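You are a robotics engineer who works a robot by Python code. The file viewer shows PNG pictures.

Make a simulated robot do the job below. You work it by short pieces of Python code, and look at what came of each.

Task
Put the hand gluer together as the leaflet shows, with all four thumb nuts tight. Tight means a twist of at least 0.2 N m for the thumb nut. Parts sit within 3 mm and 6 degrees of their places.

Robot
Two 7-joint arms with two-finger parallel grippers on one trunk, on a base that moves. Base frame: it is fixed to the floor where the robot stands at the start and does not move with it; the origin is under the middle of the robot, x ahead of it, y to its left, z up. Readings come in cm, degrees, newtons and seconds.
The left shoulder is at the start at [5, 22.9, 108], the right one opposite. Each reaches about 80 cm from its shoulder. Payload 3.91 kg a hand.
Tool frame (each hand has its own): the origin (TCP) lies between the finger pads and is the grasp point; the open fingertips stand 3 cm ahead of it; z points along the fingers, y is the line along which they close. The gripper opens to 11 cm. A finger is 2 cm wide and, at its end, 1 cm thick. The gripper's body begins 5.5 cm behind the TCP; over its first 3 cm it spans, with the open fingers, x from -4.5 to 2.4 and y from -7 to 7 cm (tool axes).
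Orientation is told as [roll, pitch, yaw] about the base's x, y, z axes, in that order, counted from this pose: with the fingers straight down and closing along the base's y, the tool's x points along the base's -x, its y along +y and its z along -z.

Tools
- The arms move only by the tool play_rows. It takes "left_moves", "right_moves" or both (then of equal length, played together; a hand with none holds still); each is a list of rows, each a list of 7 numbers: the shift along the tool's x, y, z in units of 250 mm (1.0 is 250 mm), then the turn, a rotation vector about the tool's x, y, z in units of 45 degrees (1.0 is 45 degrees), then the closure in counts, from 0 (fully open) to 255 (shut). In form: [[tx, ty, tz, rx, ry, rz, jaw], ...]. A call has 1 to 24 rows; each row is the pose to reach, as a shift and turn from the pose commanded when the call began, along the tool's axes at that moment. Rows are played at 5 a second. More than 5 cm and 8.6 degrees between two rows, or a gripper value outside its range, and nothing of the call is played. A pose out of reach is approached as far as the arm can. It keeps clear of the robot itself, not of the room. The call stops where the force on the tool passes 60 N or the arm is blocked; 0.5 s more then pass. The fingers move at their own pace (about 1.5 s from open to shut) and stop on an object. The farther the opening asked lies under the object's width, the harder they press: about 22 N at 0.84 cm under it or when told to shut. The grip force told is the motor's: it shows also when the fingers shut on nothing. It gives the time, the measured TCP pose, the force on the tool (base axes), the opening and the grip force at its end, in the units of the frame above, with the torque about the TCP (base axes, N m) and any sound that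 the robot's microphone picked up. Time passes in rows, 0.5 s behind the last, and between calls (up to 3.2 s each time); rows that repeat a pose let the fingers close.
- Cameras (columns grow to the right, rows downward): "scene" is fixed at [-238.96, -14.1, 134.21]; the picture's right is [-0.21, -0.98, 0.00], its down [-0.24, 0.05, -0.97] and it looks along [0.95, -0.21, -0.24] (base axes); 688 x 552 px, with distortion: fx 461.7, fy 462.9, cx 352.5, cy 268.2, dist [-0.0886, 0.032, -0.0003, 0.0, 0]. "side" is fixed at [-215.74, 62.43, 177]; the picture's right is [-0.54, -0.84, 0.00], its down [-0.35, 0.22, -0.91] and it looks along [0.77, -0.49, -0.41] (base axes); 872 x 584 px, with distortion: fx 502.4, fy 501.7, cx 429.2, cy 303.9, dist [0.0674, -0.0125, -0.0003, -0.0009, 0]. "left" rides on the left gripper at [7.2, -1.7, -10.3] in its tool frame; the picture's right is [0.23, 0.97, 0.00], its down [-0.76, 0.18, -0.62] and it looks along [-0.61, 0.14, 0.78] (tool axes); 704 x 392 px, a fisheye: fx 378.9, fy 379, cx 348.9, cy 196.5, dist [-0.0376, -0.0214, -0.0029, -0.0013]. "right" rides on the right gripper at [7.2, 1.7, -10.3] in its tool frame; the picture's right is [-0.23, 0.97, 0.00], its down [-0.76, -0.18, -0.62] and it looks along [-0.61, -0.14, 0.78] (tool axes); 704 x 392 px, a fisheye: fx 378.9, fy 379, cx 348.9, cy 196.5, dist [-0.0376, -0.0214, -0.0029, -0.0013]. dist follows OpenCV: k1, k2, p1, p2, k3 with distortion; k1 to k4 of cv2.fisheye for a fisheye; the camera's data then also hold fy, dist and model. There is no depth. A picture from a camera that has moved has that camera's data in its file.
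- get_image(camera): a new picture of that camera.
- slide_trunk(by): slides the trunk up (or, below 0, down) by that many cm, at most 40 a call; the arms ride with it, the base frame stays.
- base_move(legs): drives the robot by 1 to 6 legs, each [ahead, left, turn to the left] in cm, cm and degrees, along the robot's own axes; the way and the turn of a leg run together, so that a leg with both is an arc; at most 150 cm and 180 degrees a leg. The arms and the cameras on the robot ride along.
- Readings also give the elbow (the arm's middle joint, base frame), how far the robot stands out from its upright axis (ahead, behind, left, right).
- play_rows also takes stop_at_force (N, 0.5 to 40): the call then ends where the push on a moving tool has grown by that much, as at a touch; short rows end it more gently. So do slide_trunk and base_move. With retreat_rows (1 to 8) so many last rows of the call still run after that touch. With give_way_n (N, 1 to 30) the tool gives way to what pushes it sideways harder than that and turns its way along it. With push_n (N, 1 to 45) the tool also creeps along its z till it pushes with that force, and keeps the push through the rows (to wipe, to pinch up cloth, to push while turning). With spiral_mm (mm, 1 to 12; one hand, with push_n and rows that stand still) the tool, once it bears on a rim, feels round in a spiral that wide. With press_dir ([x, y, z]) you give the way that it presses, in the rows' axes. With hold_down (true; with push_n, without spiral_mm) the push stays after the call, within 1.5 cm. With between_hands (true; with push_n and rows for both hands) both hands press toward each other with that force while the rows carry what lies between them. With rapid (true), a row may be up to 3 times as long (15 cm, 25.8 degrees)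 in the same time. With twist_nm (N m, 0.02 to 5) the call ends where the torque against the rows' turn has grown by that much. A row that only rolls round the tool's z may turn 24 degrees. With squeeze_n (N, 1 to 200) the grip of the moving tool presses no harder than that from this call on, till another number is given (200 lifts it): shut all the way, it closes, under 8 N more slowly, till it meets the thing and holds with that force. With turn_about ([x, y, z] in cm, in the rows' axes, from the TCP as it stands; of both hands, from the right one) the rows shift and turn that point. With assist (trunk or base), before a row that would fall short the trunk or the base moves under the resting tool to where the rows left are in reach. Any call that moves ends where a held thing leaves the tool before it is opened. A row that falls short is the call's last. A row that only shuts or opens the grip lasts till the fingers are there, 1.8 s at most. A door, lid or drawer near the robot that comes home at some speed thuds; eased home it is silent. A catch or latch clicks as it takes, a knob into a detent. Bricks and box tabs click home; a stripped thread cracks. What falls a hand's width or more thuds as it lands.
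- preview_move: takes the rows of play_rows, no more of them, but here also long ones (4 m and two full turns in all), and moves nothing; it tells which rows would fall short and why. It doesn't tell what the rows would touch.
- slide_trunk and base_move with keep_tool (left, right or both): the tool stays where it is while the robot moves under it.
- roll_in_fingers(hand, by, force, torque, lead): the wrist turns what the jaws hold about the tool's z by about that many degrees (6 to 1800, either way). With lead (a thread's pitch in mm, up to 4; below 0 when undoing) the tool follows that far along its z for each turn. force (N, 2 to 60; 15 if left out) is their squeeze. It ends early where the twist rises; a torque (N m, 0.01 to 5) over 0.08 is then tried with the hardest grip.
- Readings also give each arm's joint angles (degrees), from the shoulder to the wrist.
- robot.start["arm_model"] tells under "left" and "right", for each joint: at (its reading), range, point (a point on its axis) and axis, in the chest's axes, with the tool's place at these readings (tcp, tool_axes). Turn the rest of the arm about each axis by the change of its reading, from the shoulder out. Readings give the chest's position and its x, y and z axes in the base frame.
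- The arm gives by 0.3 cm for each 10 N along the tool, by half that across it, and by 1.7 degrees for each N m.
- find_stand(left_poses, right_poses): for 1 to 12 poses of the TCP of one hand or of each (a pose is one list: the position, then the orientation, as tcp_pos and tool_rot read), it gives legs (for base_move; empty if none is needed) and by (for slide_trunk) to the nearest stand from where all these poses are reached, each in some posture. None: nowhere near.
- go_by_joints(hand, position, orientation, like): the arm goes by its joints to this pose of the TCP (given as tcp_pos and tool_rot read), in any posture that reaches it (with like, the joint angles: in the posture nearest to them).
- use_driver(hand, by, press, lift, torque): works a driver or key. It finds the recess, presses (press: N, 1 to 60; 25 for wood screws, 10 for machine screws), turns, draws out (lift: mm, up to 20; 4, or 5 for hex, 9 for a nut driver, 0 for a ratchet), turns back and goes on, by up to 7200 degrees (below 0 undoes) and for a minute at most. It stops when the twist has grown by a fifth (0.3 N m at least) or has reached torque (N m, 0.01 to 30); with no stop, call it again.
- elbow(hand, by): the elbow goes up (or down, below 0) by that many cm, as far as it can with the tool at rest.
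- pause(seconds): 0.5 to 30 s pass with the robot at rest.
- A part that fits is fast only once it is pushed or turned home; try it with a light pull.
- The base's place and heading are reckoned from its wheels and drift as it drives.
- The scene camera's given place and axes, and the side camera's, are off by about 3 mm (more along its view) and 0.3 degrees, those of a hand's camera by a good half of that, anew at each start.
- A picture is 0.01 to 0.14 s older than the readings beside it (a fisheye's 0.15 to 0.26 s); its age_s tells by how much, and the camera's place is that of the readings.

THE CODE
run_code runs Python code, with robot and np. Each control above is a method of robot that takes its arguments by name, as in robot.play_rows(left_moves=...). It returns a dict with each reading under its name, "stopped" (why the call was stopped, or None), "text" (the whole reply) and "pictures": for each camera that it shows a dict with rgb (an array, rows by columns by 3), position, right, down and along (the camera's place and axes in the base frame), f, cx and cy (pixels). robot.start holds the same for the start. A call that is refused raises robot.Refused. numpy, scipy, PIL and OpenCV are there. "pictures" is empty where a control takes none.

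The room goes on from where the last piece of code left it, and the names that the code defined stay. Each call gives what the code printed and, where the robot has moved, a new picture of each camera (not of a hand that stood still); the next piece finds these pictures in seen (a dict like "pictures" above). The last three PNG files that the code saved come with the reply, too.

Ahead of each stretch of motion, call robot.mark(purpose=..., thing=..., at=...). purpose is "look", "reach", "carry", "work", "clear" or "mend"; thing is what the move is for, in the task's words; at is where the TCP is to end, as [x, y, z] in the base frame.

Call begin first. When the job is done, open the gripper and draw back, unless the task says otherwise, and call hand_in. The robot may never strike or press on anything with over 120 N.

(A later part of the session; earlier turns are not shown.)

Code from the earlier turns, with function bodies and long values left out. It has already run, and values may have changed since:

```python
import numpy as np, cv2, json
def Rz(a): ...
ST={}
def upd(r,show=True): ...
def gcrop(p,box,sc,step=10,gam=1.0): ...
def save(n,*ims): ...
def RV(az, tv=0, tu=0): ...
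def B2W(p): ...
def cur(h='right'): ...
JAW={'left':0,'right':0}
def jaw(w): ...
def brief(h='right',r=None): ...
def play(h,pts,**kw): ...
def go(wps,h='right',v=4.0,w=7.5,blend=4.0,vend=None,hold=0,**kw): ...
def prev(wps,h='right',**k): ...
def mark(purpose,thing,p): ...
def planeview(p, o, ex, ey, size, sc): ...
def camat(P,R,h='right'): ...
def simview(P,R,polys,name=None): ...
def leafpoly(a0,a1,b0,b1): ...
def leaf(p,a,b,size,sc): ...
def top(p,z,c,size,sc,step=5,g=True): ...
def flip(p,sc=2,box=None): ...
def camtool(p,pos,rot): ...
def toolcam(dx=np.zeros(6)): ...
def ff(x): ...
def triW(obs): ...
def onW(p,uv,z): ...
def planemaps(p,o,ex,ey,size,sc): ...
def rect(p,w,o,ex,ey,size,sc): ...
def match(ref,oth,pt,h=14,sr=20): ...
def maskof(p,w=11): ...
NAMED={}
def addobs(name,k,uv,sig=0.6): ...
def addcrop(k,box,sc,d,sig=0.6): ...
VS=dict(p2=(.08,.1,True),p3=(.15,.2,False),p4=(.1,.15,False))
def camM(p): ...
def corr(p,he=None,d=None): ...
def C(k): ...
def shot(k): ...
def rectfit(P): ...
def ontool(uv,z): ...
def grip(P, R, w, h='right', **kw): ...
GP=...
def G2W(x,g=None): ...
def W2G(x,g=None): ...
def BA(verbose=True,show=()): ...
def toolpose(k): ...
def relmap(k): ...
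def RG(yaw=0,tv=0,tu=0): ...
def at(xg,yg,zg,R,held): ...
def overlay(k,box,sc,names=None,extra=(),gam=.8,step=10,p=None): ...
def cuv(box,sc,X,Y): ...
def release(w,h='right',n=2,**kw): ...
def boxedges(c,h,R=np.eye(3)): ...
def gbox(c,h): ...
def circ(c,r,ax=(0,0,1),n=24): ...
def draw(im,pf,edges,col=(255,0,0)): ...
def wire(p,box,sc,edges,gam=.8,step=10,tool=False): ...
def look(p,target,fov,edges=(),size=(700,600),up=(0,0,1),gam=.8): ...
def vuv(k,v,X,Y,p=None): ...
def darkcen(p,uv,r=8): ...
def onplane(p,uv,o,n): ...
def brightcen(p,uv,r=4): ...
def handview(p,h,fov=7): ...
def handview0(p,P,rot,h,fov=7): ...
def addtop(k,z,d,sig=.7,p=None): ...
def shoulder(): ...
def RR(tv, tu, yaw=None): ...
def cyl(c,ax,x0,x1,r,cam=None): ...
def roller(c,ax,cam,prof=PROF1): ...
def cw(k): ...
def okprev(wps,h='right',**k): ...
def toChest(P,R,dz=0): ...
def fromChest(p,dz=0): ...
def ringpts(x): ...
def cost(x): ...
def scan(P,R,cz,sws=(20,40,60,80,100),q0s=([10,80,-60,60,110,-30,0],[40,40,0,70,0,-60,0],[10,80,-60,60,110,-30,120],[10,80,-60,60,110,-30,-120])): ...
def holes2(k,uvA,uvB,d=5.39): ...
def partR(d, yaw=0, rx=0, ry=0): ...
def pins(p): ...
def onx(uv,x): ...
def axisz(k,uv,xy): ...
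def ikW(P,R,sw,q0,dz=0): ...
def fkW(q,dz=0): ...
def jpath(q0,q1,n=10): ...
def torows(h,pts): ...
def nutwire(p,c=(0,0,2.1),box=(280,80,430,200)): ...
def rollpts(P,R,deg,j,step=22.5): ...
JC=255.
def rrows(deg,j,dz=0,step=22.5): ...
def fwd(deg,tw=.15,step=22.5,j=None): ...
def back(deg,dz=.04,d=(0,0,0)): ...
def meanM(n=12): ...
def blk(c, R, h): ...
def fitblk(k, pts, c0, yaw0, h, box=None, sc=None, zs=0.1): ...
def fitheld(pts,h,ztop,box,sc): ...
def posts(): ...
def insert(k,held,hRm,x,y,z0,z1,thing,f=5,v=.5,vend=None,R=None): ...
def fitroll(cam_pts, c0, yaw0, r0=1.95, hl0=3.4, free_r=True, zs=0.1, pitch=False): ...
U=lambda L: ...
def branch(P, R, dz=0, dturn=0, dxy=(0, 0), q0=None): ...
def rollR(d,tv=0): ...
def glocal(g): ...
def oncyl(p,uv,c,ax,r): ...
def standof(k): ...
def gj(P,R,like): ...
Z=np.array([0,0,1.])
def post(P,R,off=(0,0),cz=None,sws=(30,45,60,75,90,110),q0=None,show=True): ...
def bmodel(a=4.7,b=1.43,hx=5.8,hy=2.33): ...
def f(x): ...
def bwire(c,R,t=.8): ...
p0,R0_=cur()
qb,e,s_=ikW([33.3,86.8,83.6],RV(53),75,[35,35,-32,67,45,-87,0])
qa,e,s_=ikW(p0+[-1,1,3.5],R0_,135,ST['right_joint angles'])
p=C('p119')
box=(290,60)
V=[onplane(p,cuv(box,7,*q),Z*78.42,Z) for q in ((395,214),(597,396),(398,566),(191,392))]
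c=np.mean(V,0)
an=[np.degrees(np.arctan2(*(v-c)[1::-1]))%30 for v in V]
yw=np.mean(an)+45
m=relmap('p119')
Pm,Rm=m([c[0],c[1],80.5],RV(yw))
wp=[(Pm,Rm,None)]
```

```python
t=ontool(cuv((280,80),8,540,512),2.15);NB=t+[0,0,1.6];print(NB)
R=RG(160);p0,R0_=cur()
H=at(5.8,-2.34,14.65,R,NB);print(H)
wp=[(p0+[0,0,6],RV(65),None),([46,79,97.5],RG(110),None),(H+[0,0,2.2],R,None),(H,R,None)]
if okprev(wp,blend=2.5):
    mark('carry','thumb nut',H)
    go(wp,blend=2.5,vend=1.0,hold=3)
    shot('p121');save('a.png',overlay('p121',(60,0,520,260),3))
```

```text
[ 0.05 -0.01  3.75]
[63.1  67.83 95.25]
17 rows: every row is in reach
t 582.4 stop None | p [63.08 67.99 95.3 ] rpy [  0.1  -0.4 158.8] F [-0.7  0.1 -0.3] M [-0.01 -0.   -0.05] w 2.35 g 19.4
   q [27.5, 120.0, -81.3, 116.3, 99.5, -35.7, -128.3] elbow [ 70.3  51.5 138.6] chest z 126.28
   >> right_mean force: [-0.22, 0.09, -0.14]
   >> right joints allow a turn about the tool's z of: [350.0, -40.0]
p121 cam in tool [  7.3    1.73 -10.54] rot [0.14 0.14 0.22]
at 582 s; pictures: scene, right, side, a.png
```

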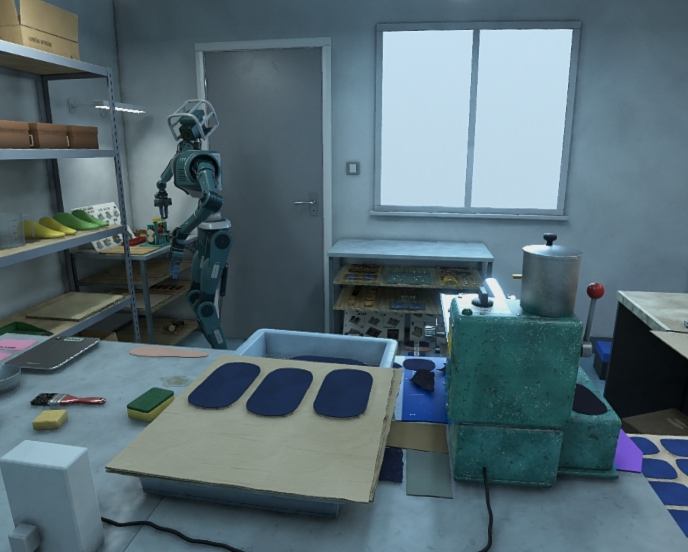

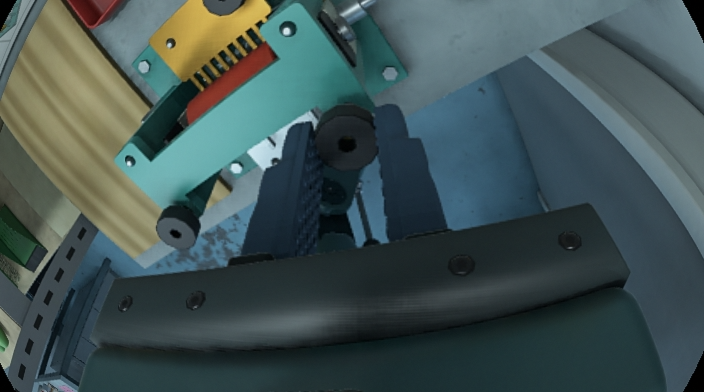

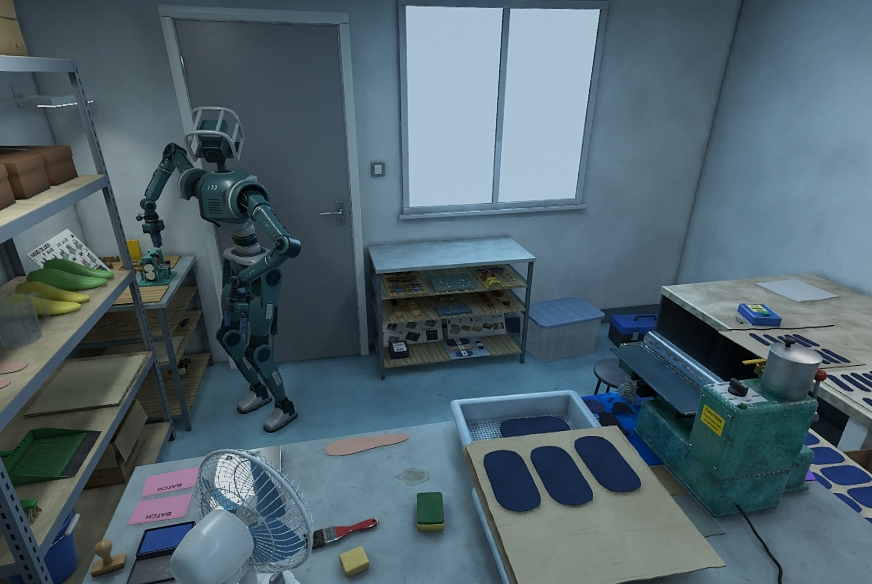

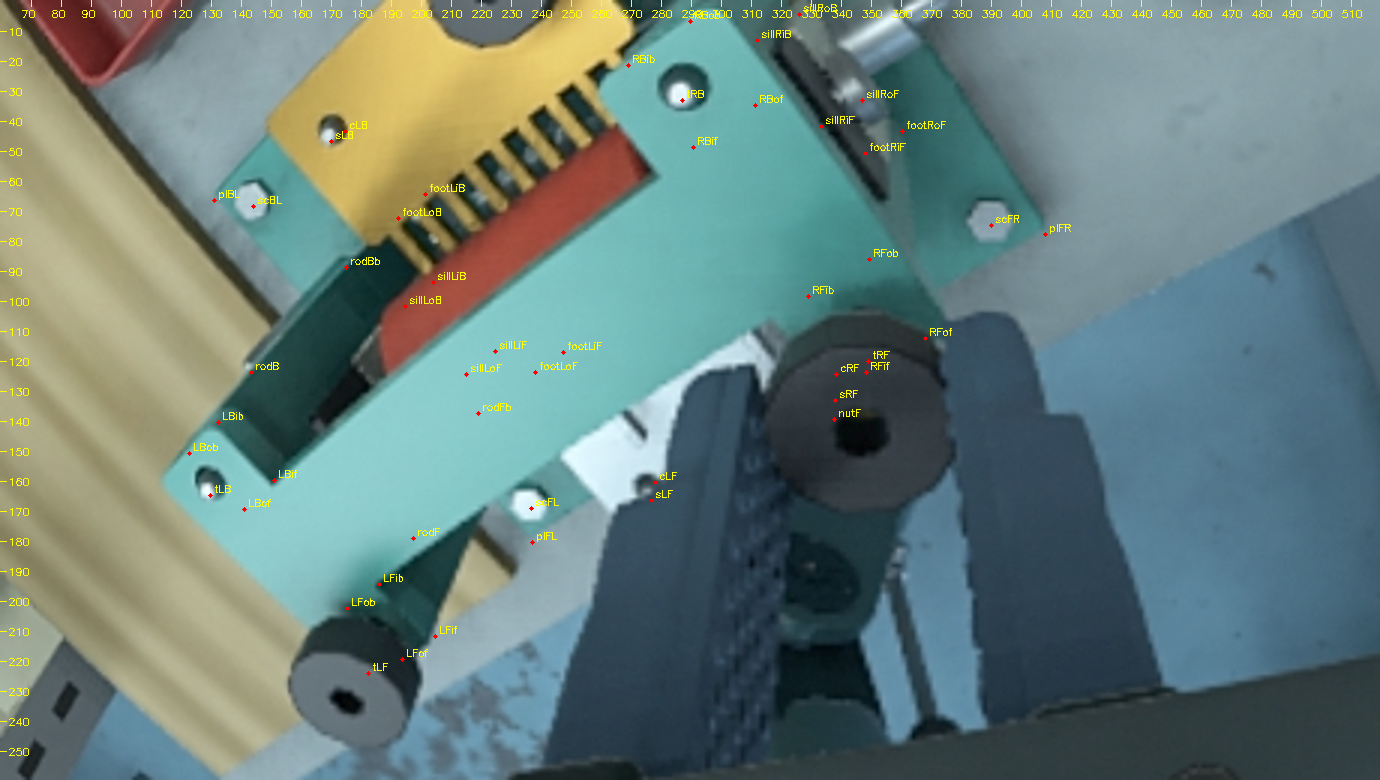

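```python
VS['p121']=(.3,.25,False)
addcrop('p121',(60,0),3,dict(tRB=(680,94),sLB=(329,135),scBL=(251,200),scFR=(990,220),tLB=(207,490),scFL=(529,504),rodB=(249,367)))
HE,DV,XP=BA(False,());print(DV['p121'])
p=C('p121');pt,Rt=toolpose('p121');print('nut bottom',W2G(pt+Rt@NB),Rt[:,2])
print('left nut top',axisz('p121',cuv((60,0),3,347,702),(-5.8,-2.34)))
r=insert('p121',NB,None,5.8,-2.34,14.45,13.45,'thumb nut',f=3,v=.2,R=RG(160))
```

```text
[-0.04 -0.05 -0.04 -0.11  0.15  0.11]
nut bottom [ 5.81 -2.21 14.77] [-0.   -0.01 -1.  ]
left nut top (np.float64(14.929999999999788), np.float64(1.0155425172668973))
t 584.2 stop stopped in row 7 (right hand): the force on the tool changed by as much as was asked; the commanded pose now lies on the row's line, as far along as the tool got | p [63.01 67.94 94.73] rpy [  0.2   0.6 158.7] F [ 0.3  0.7 -0.9] M [-0.02 -0.02 -0.01] w 2.33 g 19.6
   q [26.5, 119.2, -81.9, 116.7, 96.3, -33.6, -125.4] elbow [ 70.5  52.2 138.5] chest z 126.28
   >> right joints allow a turn about the tool's z of: [350.0, -40.0]
   >> stopped in row 7 (right hand): the force on the tool changed by as much as was asked; the commanded pose now lies on the row's line, as far along as the tool got
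at 584 s; pictures: scene, right, side
```

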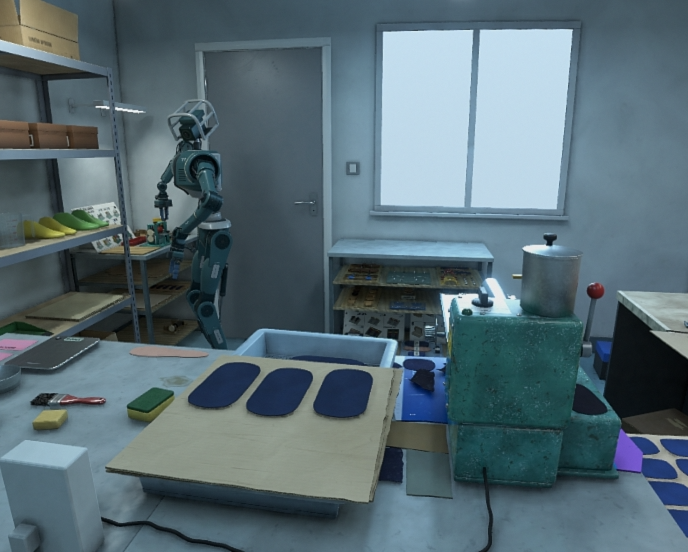

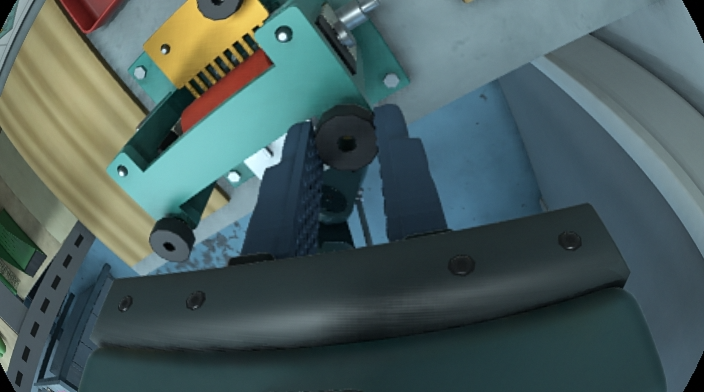

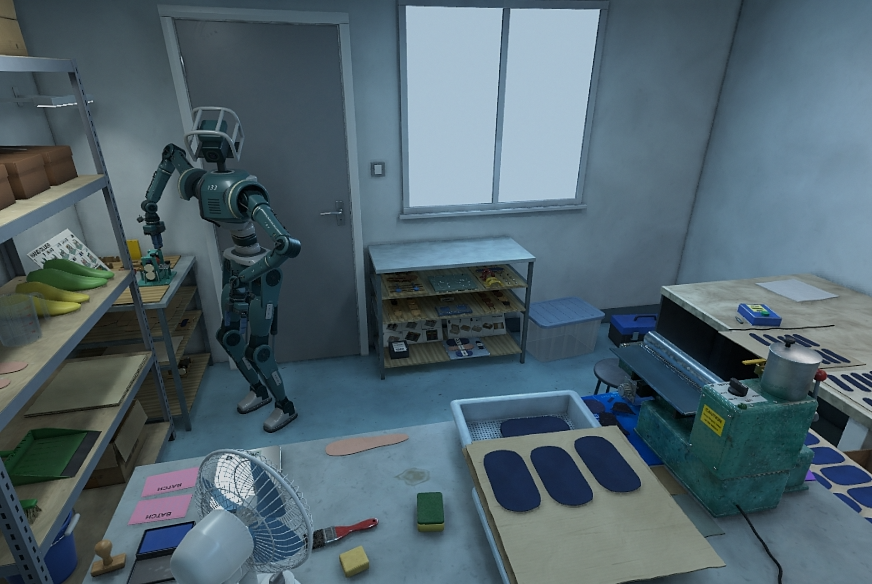

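```python
shot('p122');save('a.png',overlay('p122',(90,0,430,260),4))
```

```text
p122 cam in tool [  7.18   1.75 -10.41] rot [0.06 0.07 0.06]
at 584 s; pictures: a.png
```

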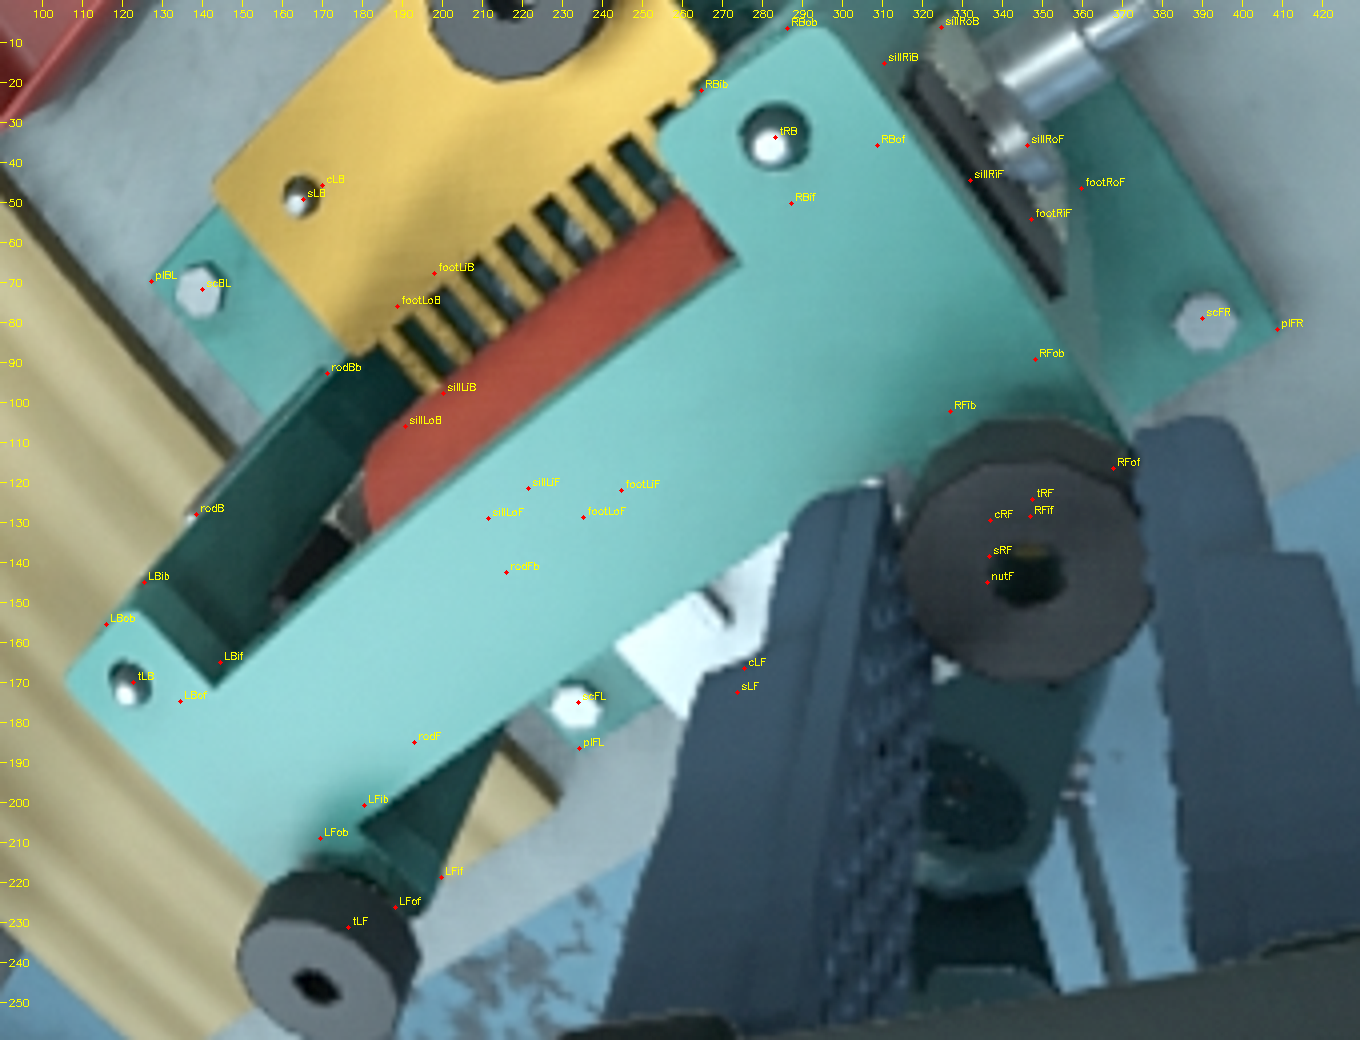

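```python
VS['p122']=(.3,.25,False)
addcrop('p122',(90,0),4,dict(tRB=(771,147),sLB=(296,205),scBL=(199,293),scFR=(1206,322),tLB=(126,693),scFL=(576,706),rodB=(190,518)))
HE,DV,XP=BA(False,());print(DV['p122'])
p=C('p122');pt,Rt=toolpose('p122');print('nut bottom',W2G(pt+Rt@NB),Rt[:,2])
print('left nut top',axisz('p122',cuv((90,0),4,317,988),(-5.8,-2.34)))
for n in ('tRF','tRB','tLF','tLB'): print(n,XP[n] if n in XP else None)
for k in ('p88','p89','p97','p93','p101','p114'):
    if k in NAMED['tRF']: print(k,np.round(W2G(onplane(C(k),NAMED['tRF'][k][0],G2W([0,0,14.0]),Z)),2))
for k in ('p108','p114','p121','p122'):
    if k in NAMED['tRB']: print('tRB',k,np.round(W2G(onplane(C(k),NAMED['tRB'][k][0],G2W([0,0,13.45]),Z)),2))
```

```text
[ 0.07  0.03 -0.27 -0.03  0.18  0.06]
nut bottom [ 5.84 -2.23 13.84] [ 0.    0.01 -1.  ]
left nut top (np.float64(14.969999999999787), np.float64(1.0891084809212885))
tRF None
tRB None
tLF None
tLB None
p88 [ 5.79 -2.33 14.  ]
p89 [ 5.81 -2.31 14.  ]
p97 [ 5.79 -2.36 14.  ]
p93 [ 5.73 -2.3  14.  ]
p101 [ 5.76 -2.32 14.  ]
p114 [ 5.79 -2.3  14.  ]
tRB p121 [ 5.8   2.33 13.45]
tRB p122 [ 5.8   2.33 13.45]
at 584 s; pictures: none, as the robot has not moved
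```

```python
p0,R0_=cur();d=Rz(GP['yaw'])@np.array([-.04,-.13,0])
pts=[(p0+d*s,R0_,JAW['right']) for s in (.35,.7,1,1,1,1)]
mark('carry','thumb nut',p0+d+[0,0,-.3])
r=play('right',pts,push_n=3)
shot('p123');save('a.png',overlay('p123',(90,0,430,260),4))
```

```text
t 585.7 stop None | p [62.99 67.83 94.4 ] rpy [  0.2   1.  158.8] F [1.2 3.4 1.7] M [ 0.11 -0.02 -0.03] w 2.33 g 19.8
   q [26.3, 119.1, -82.1, 116.8, 95.3, -32.9, -124.4] elbow [ 70.3  52.2 138.2] chest z 126.28
   >> right_mean force: [2.23, 3.28, 2.51]
   >> right joints allow a turn about the tool's z of: [350.0, -40.0]
p123 cam in tool [  7.36   1.85 -10.49] rot [0.2  0.05 0.16]
at 586 s; pictures: scene, side, a.png
```

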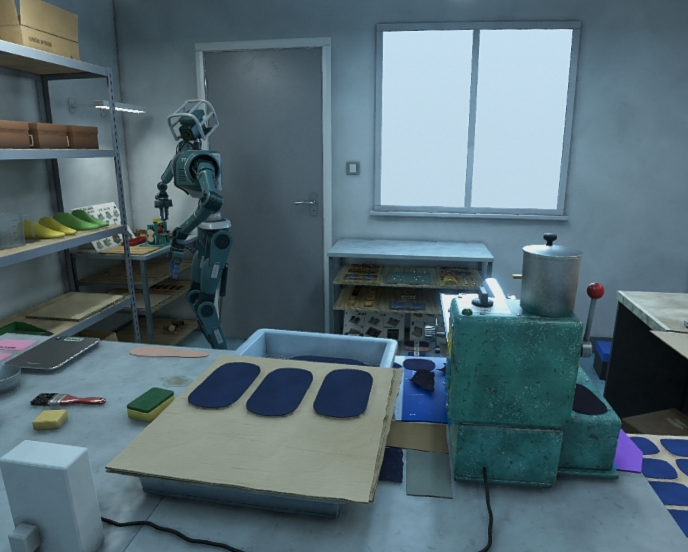

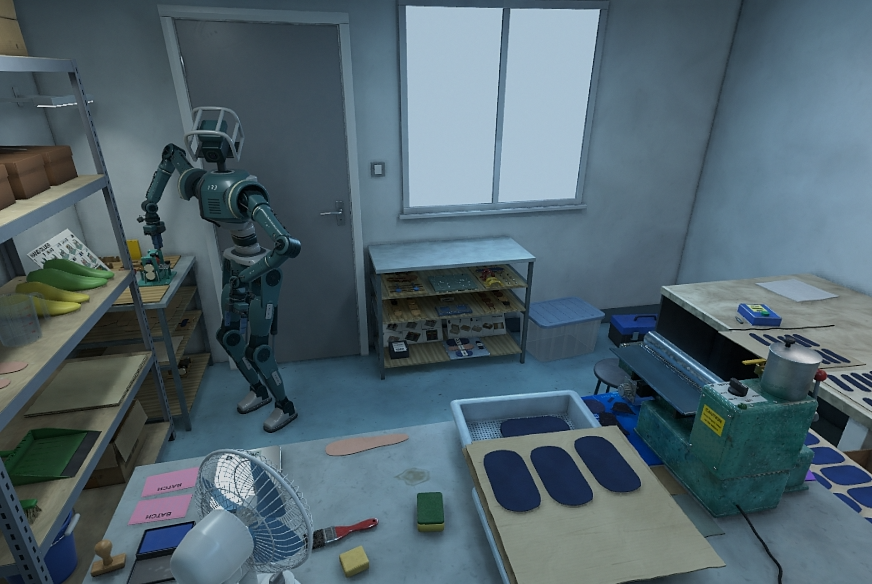

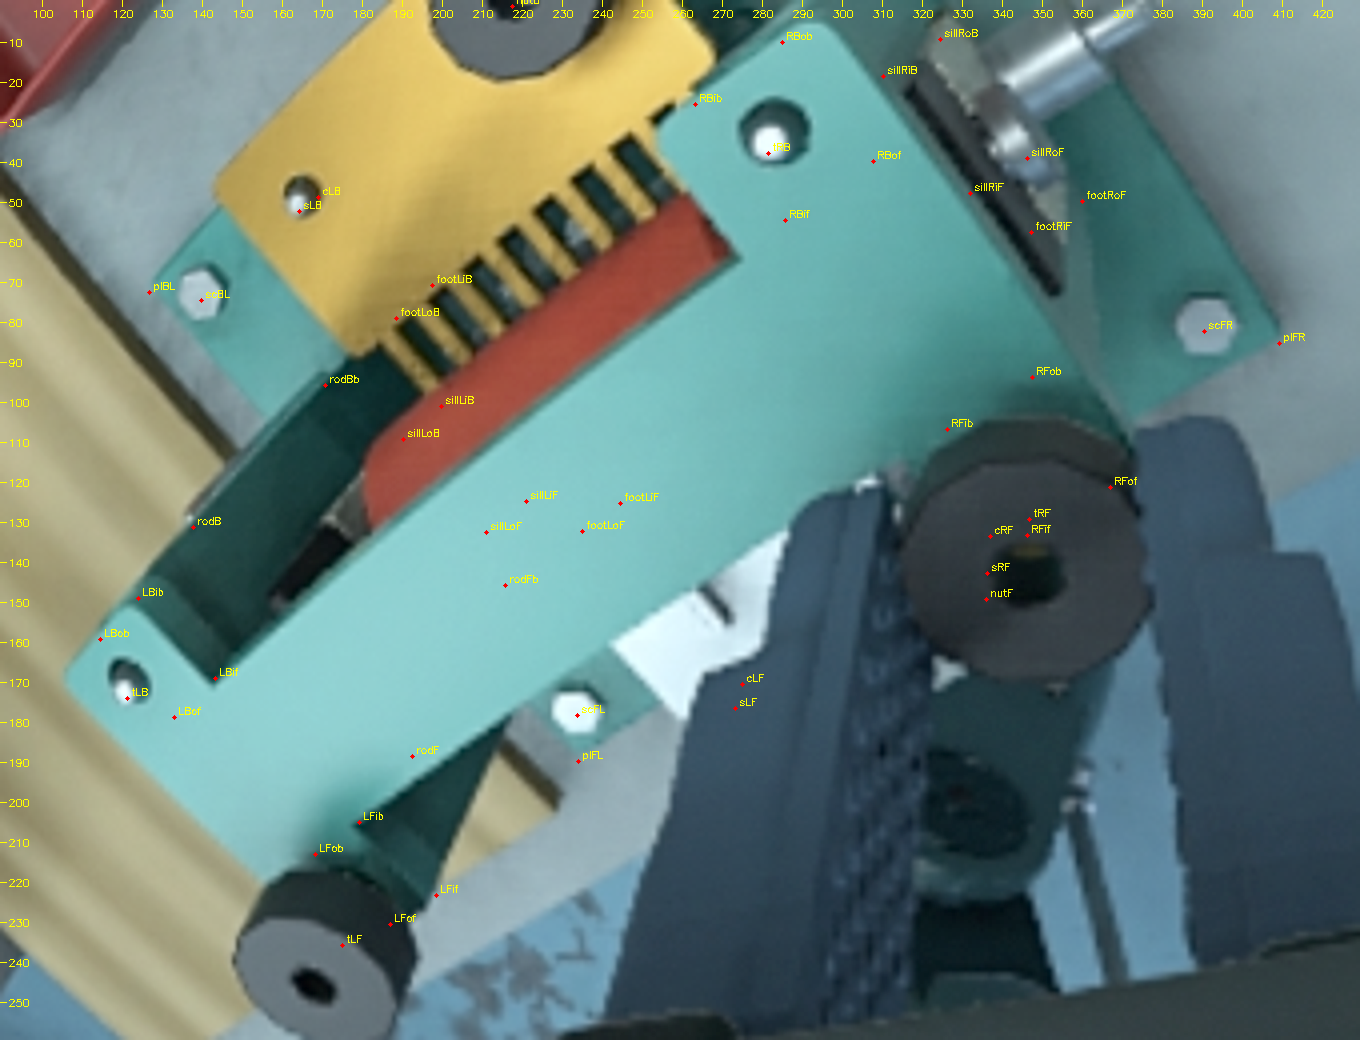

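```python
p0,R0_=cur();s=R0_.T@np.array([.04,.11,0])/25
mark('work','thumb nut',p0+[0,0,-.45])
rows=[[float(s[0]),float(s[1]),0,*x[3:]] for x in [[0,0,0,0,0,0,JC]]+rrows(285,JC)]
r=upd(robot.play_rows(right_moves=rows,push_n=2,twist_nm=.15,turn_about=[float(NB[0]),float(NB[1]),3.0]),False);JAW['right']=JC;brief('right',r)
shot('p124');save('a.png',nutwire(C('p124')))
```

```text
t 589.3 stop None | p [63.16 68.   94.22] rpy [   0.7   -0.1 -126.3] F [1.5 3.  3.2] M [-0.06 -0.    0.01] w 2.33 g 19.9
   q [-9.8, 124.7, -63.9, 116.2, 124.0, -14.3, 142.7] elbow [ 63.5  58.9 141.9] chest z 126.28
   >> right joints allow a turn about the tool's z of: [60.0, -330.0]
p124 cam in tool [  7.21   1.69 -10.54] rot [0.2  0.05 0.15]
at 589 s; pictures: scene, right, side, a.png
```

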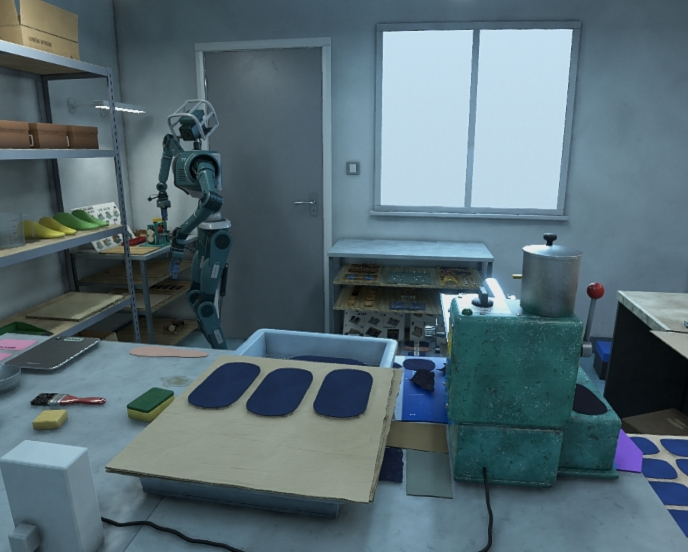

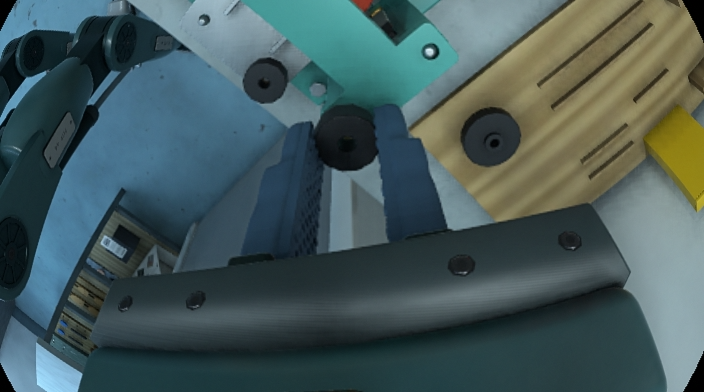

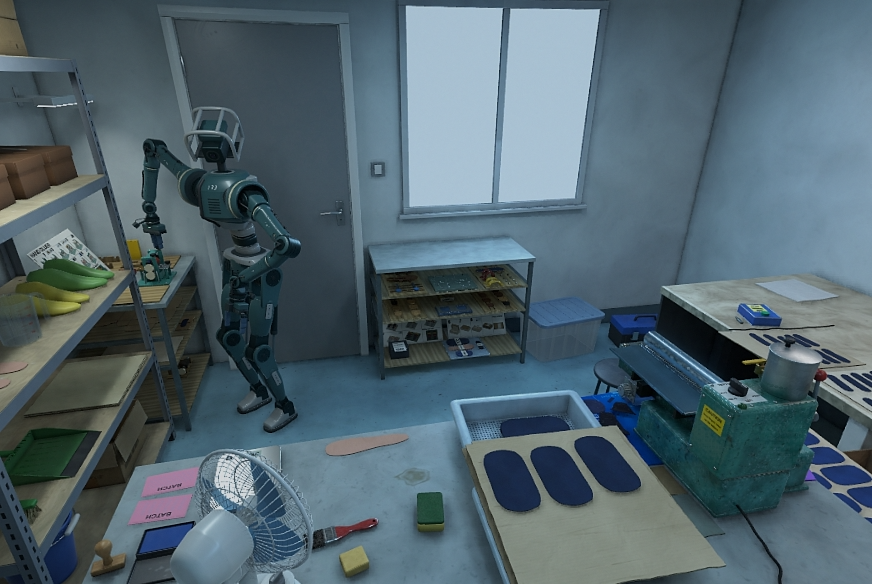

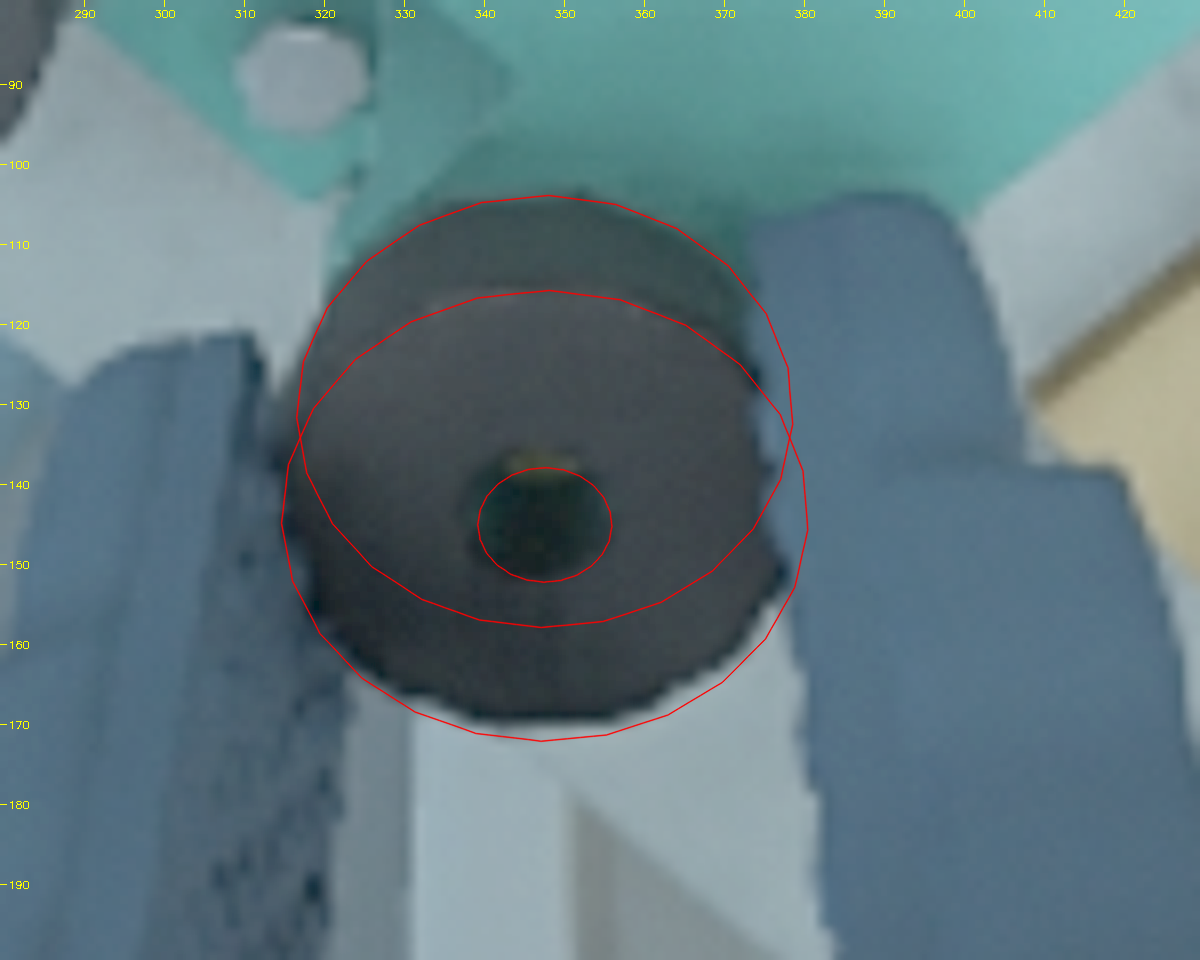

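```python
save('a.png',overlay('p124',(180,0,480,130),4.5))
```

```text
at 589 s; pictures: a.png
```

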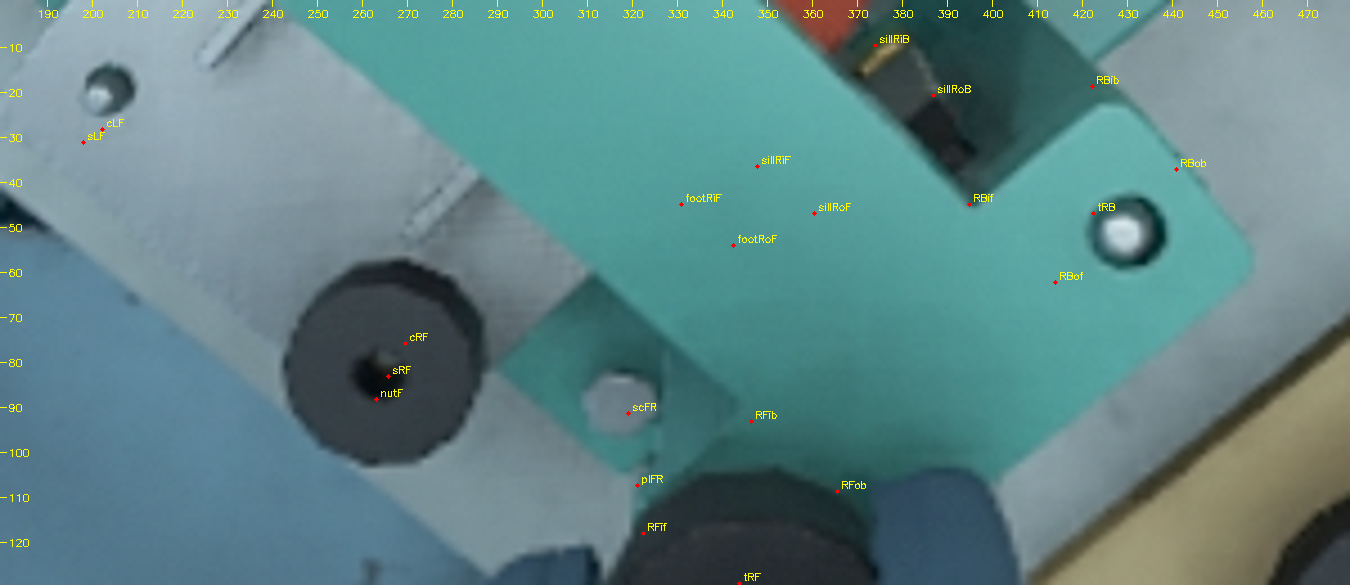

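```python
VS['p124']=(.5,3,False)
addcrop('p124',(180,0),4.5,dict(tRB=(1122,234),sLF=(99,97),nutF=(377,374),scFR=(619,404)))
HE,DV,XP=BA(False,());print(DV['p124'])
pt,Rt=toolpose('p124');print('nut bottom',W2G(pt+Rt@NB),Rt[:,2])
```

```text
[-0.39 -0.21 -0.03 -0.11  0.29  3.79]
nut bottom [ 5.82 -2.22 13.7 ] [ 0.  0. -1.]
at 589 s; pictures: none, as the robot has not moved
```

```python
tot=285
for i in range(3):
    r=back(300 if i==0 else 330,dz=.0 if i==0 else .08,d=(.0,.04,0) if i==0 else (0,0,0))
    r=fwd(330,step=23.6)
    tot+=330;print('total',tot)
    if r['stopped'] or np.linalg.norm(ST['right_force'])>9: break
shot('p125');save('a.png',nutwire(C('p125')))
```

```text
t 593.6 stop None | p [63.11 67.86 94.28] rpy [  0.2   0.  173.9] F [-0.1 -0.7 -0.3] M [0.03 0.   0.04] w 3.15 g 0.0
   q [28.7, 118.5, -83.4, 116.0, 96.1, -34.8, -141.1] elbow [ 70.9  52.  137.8] chest z 126.28
   >> right joints allow a turn about the tool's z of: [360.0, -30.0]
t 597.4 stop None | p [63.05 67.87 94.24] rpy [   0.5    0.3 -156.5] F [ 2.6  2.1 -0.7] M [-0.06 -0.    0.05] w 2.5 g 21.3
   q [-15.2, 126.5, -61.9, 116.4, 137.3, -11.3, 161.5] elbow [ 62.3  60.1 142.3] chest z 126.11
   >> right joints allow a turn about the tool's z of: [30.0, -360.0]
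total 615
t 601.3 stop None | p [63.1  67.85 94.24] rpy [  0.1   0.3 174.3] F [ 0.3 -0.5  0.5] M [ 0.04  0.01 -0.02] w 3.17 g 0.1
   q [28.2, 118.5, -83.3, 116.0, 96.2, -34.0, -141.5] elbow [ 70.7  52.2 138.1] chest z 126.36
   >> right joints allow a turn about the tool's z of: [360.0, -30.0]
t 605.0 stop None | p [63.08 67.88 94.11] rpy [   0.4    0.1 -156.3] F [ 1.8  1.5 -0.3] M [0.01 0.   0.01] w 2.36 g 22.1
   q [-13.9, 125.6, -62.3, 116.0, 133.0, -12.3, 165.0] elbow [ 62.6  59.8 142.1] chest z 126.35
   >> right joints allow a turn about the tool's z of: [30.0, -360.0]
total 945
t 609.0 stop None | p [63.08 67.89 94.15] rpy [  0.1   0.7 174. ] F [ 0.5 -0.2 -0.1] M [ 0.05 -0.01  0.01] w 3.12 g 0.0
   q [28.0, 118.3, -83.2, 116.1, 95.4, -33.8, -140.3] elbow [ 70.6  52.4 137.7] chest z 126.4
   >> right joints allow a turn about the tool's z of: [360.0, -30.0]
t 612.7 stop None | p [63.18 67.92 93.97] rpy [   0.4    0.3 -156.3] F [1.4 1.8 0.1] M [-0.02  0.06  0.  ] w 2.49 g 22.0
   q [-15.1, 125.7, -61.9, 116.0, 135.5, -11.4, 162.8] elbow [ 62.5  60.  142.2] chest z 126.41
   >> right joints allow a turn about the tool's z of: [30.0, -360.0]
total 1275
p125 cam in tool [  7.2    1.69 -10.49] rot [0.18 0.11 0.12]
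at 613 s; pictures: scene, right, side, a.png
```

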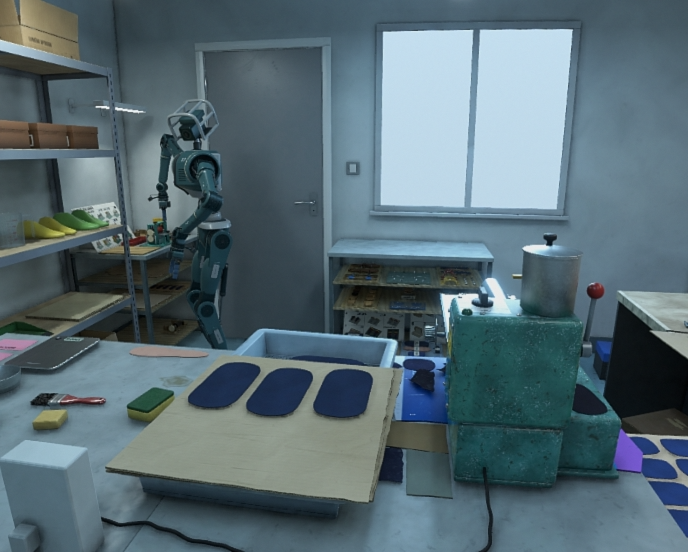

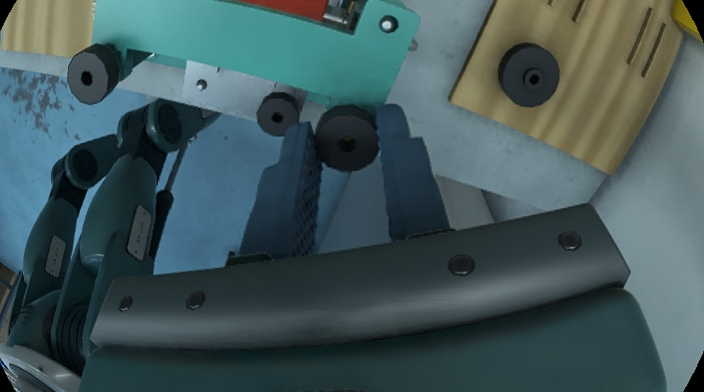

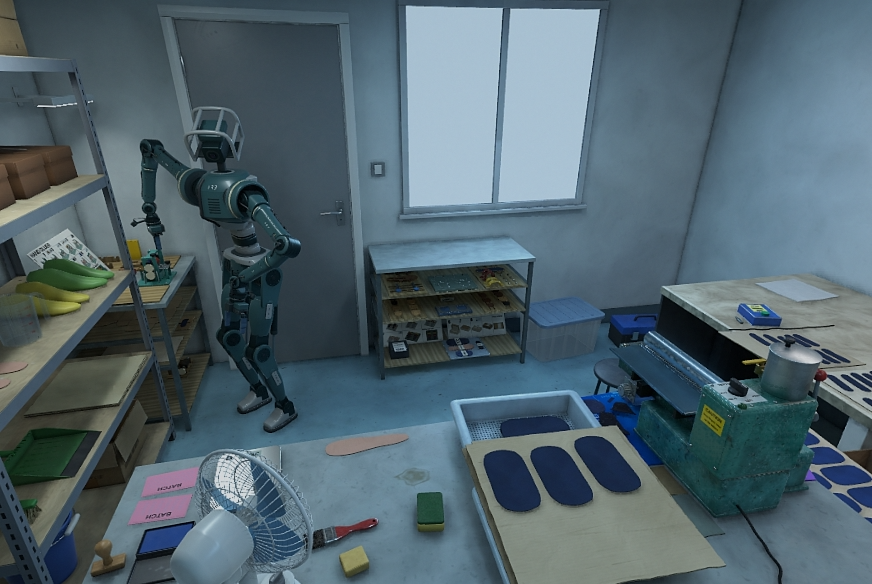

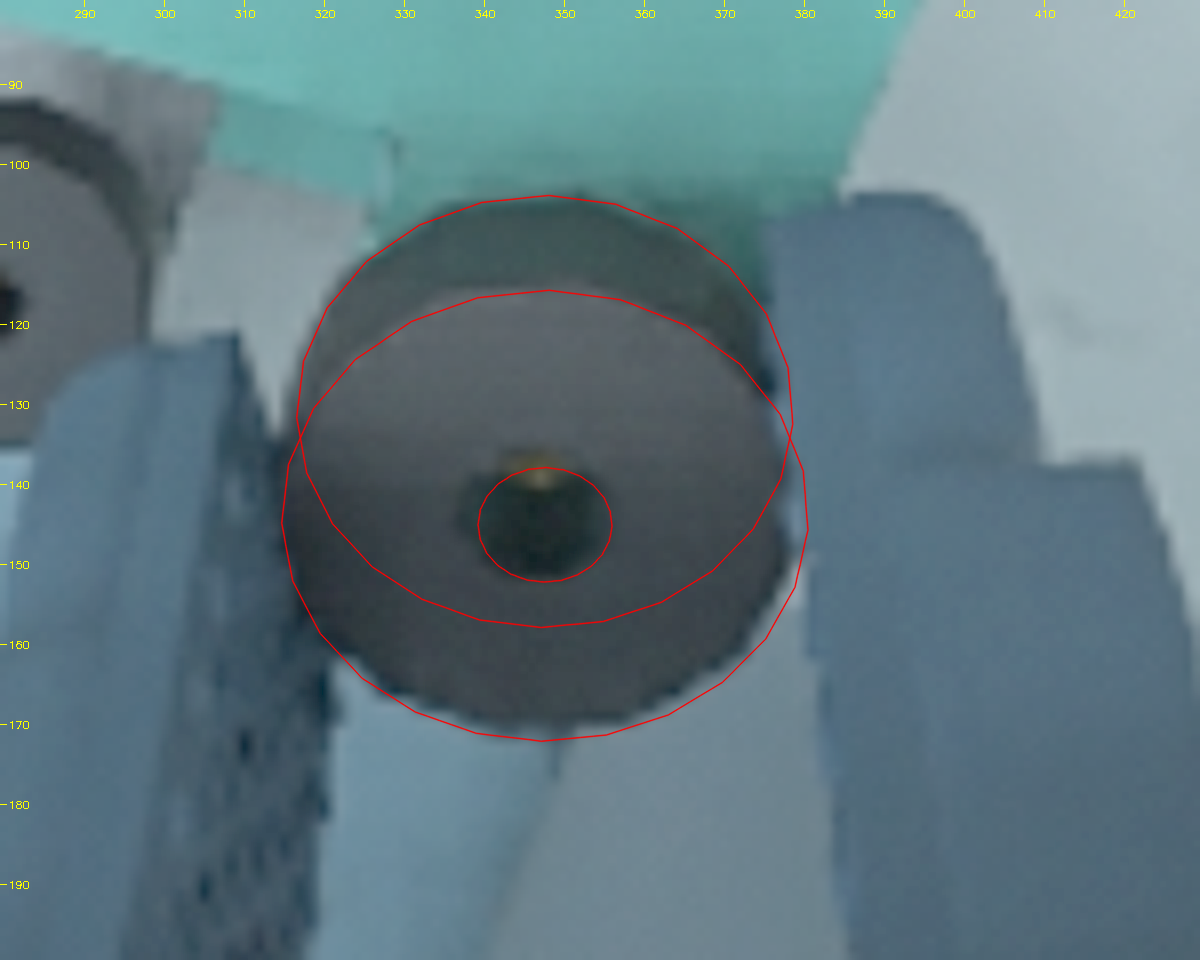

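```python
r=back(330,dz=.07,d=(.02,.02,0))
r=fwd(300,tw=.15,step=20)
```

```text
t 616.7 stop None | p [63.2  67.88 94.03] rpy [  0.4   0.3 174.1] F [ 0.2 -0.9 -0.8] M [0.01 0.04 0.  ] w 3.15 g 0.0
   q [27.8, 118.1, -83.2, 115.8, 95.4, -33.9, -140.6] elbow [ 70.5  52.5 137.9] chest z 126.41
   >> right joints allow a turn about the tool's z of: [360.0, -30.0]
t 619.9 stop stopped in row 11 (right hand): the torque grew by the amount asked; the commanded pose is now the measured one | p [63.14 67.95 93.99] rpy [ -0.1  -0.7 -13.5] F [-1.   1.  -0.5] M [ 0.01  0.03 -0.02] w 2.41 g 22.1
   q [13.3, 119.2, -75.0, 115.6, 101.4, -26.6, 45.1] elbow [ 68.4  54.8 139.3] chest z 126.41
   >> right joints allow a turn about the tool's z of: [170.0, -220.0]
   >> stopped in row 11 (right hand): the torque grew by the amount asked; the commanded pose is now the measured one
at 620 s; pictures: scene, right, side
```

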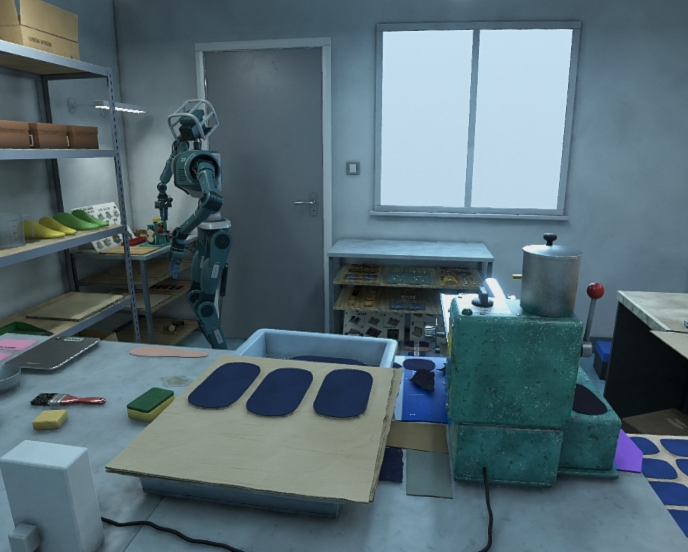

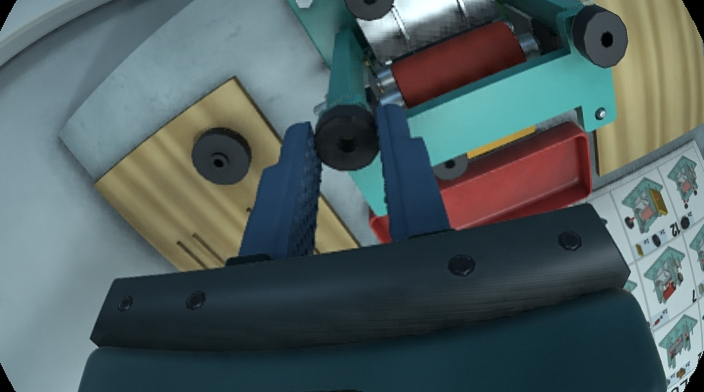

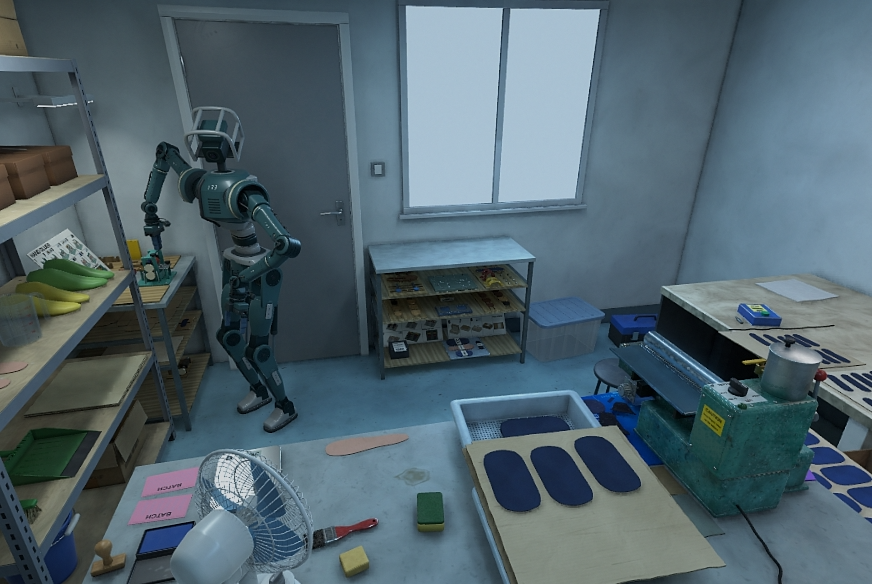

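```python
r=upd(robot.play_rows(right_moves=rrows(108,JC,0,6),twist_nm=.42),False);brief('right',r)
shot('p126');save('a.png',nutwire(C('p126')))
```

```text
t 625.5 stop None | p [63.11 68.05 93.88] rpy [   0.6   -0.3 -121.1] F [-0.8 -5.  -0.1] M [-0.02 -0.02  0.27] w 2.35 g 22.0
   q [-5.3, 122.5, -65.5, 115.6, 115.4, -17.3, 144.4] elbow [ 64.8  58.1 141.3] chest z 126.41
   >> right joints allow a turn about the tool's z of: [70.0, -320.0]
p126 cam in tool [  7.09   1.79 -10.35] rot [0.25 0.06 0.06]
at 625 s; pictures: scene, right, side, a.png
```

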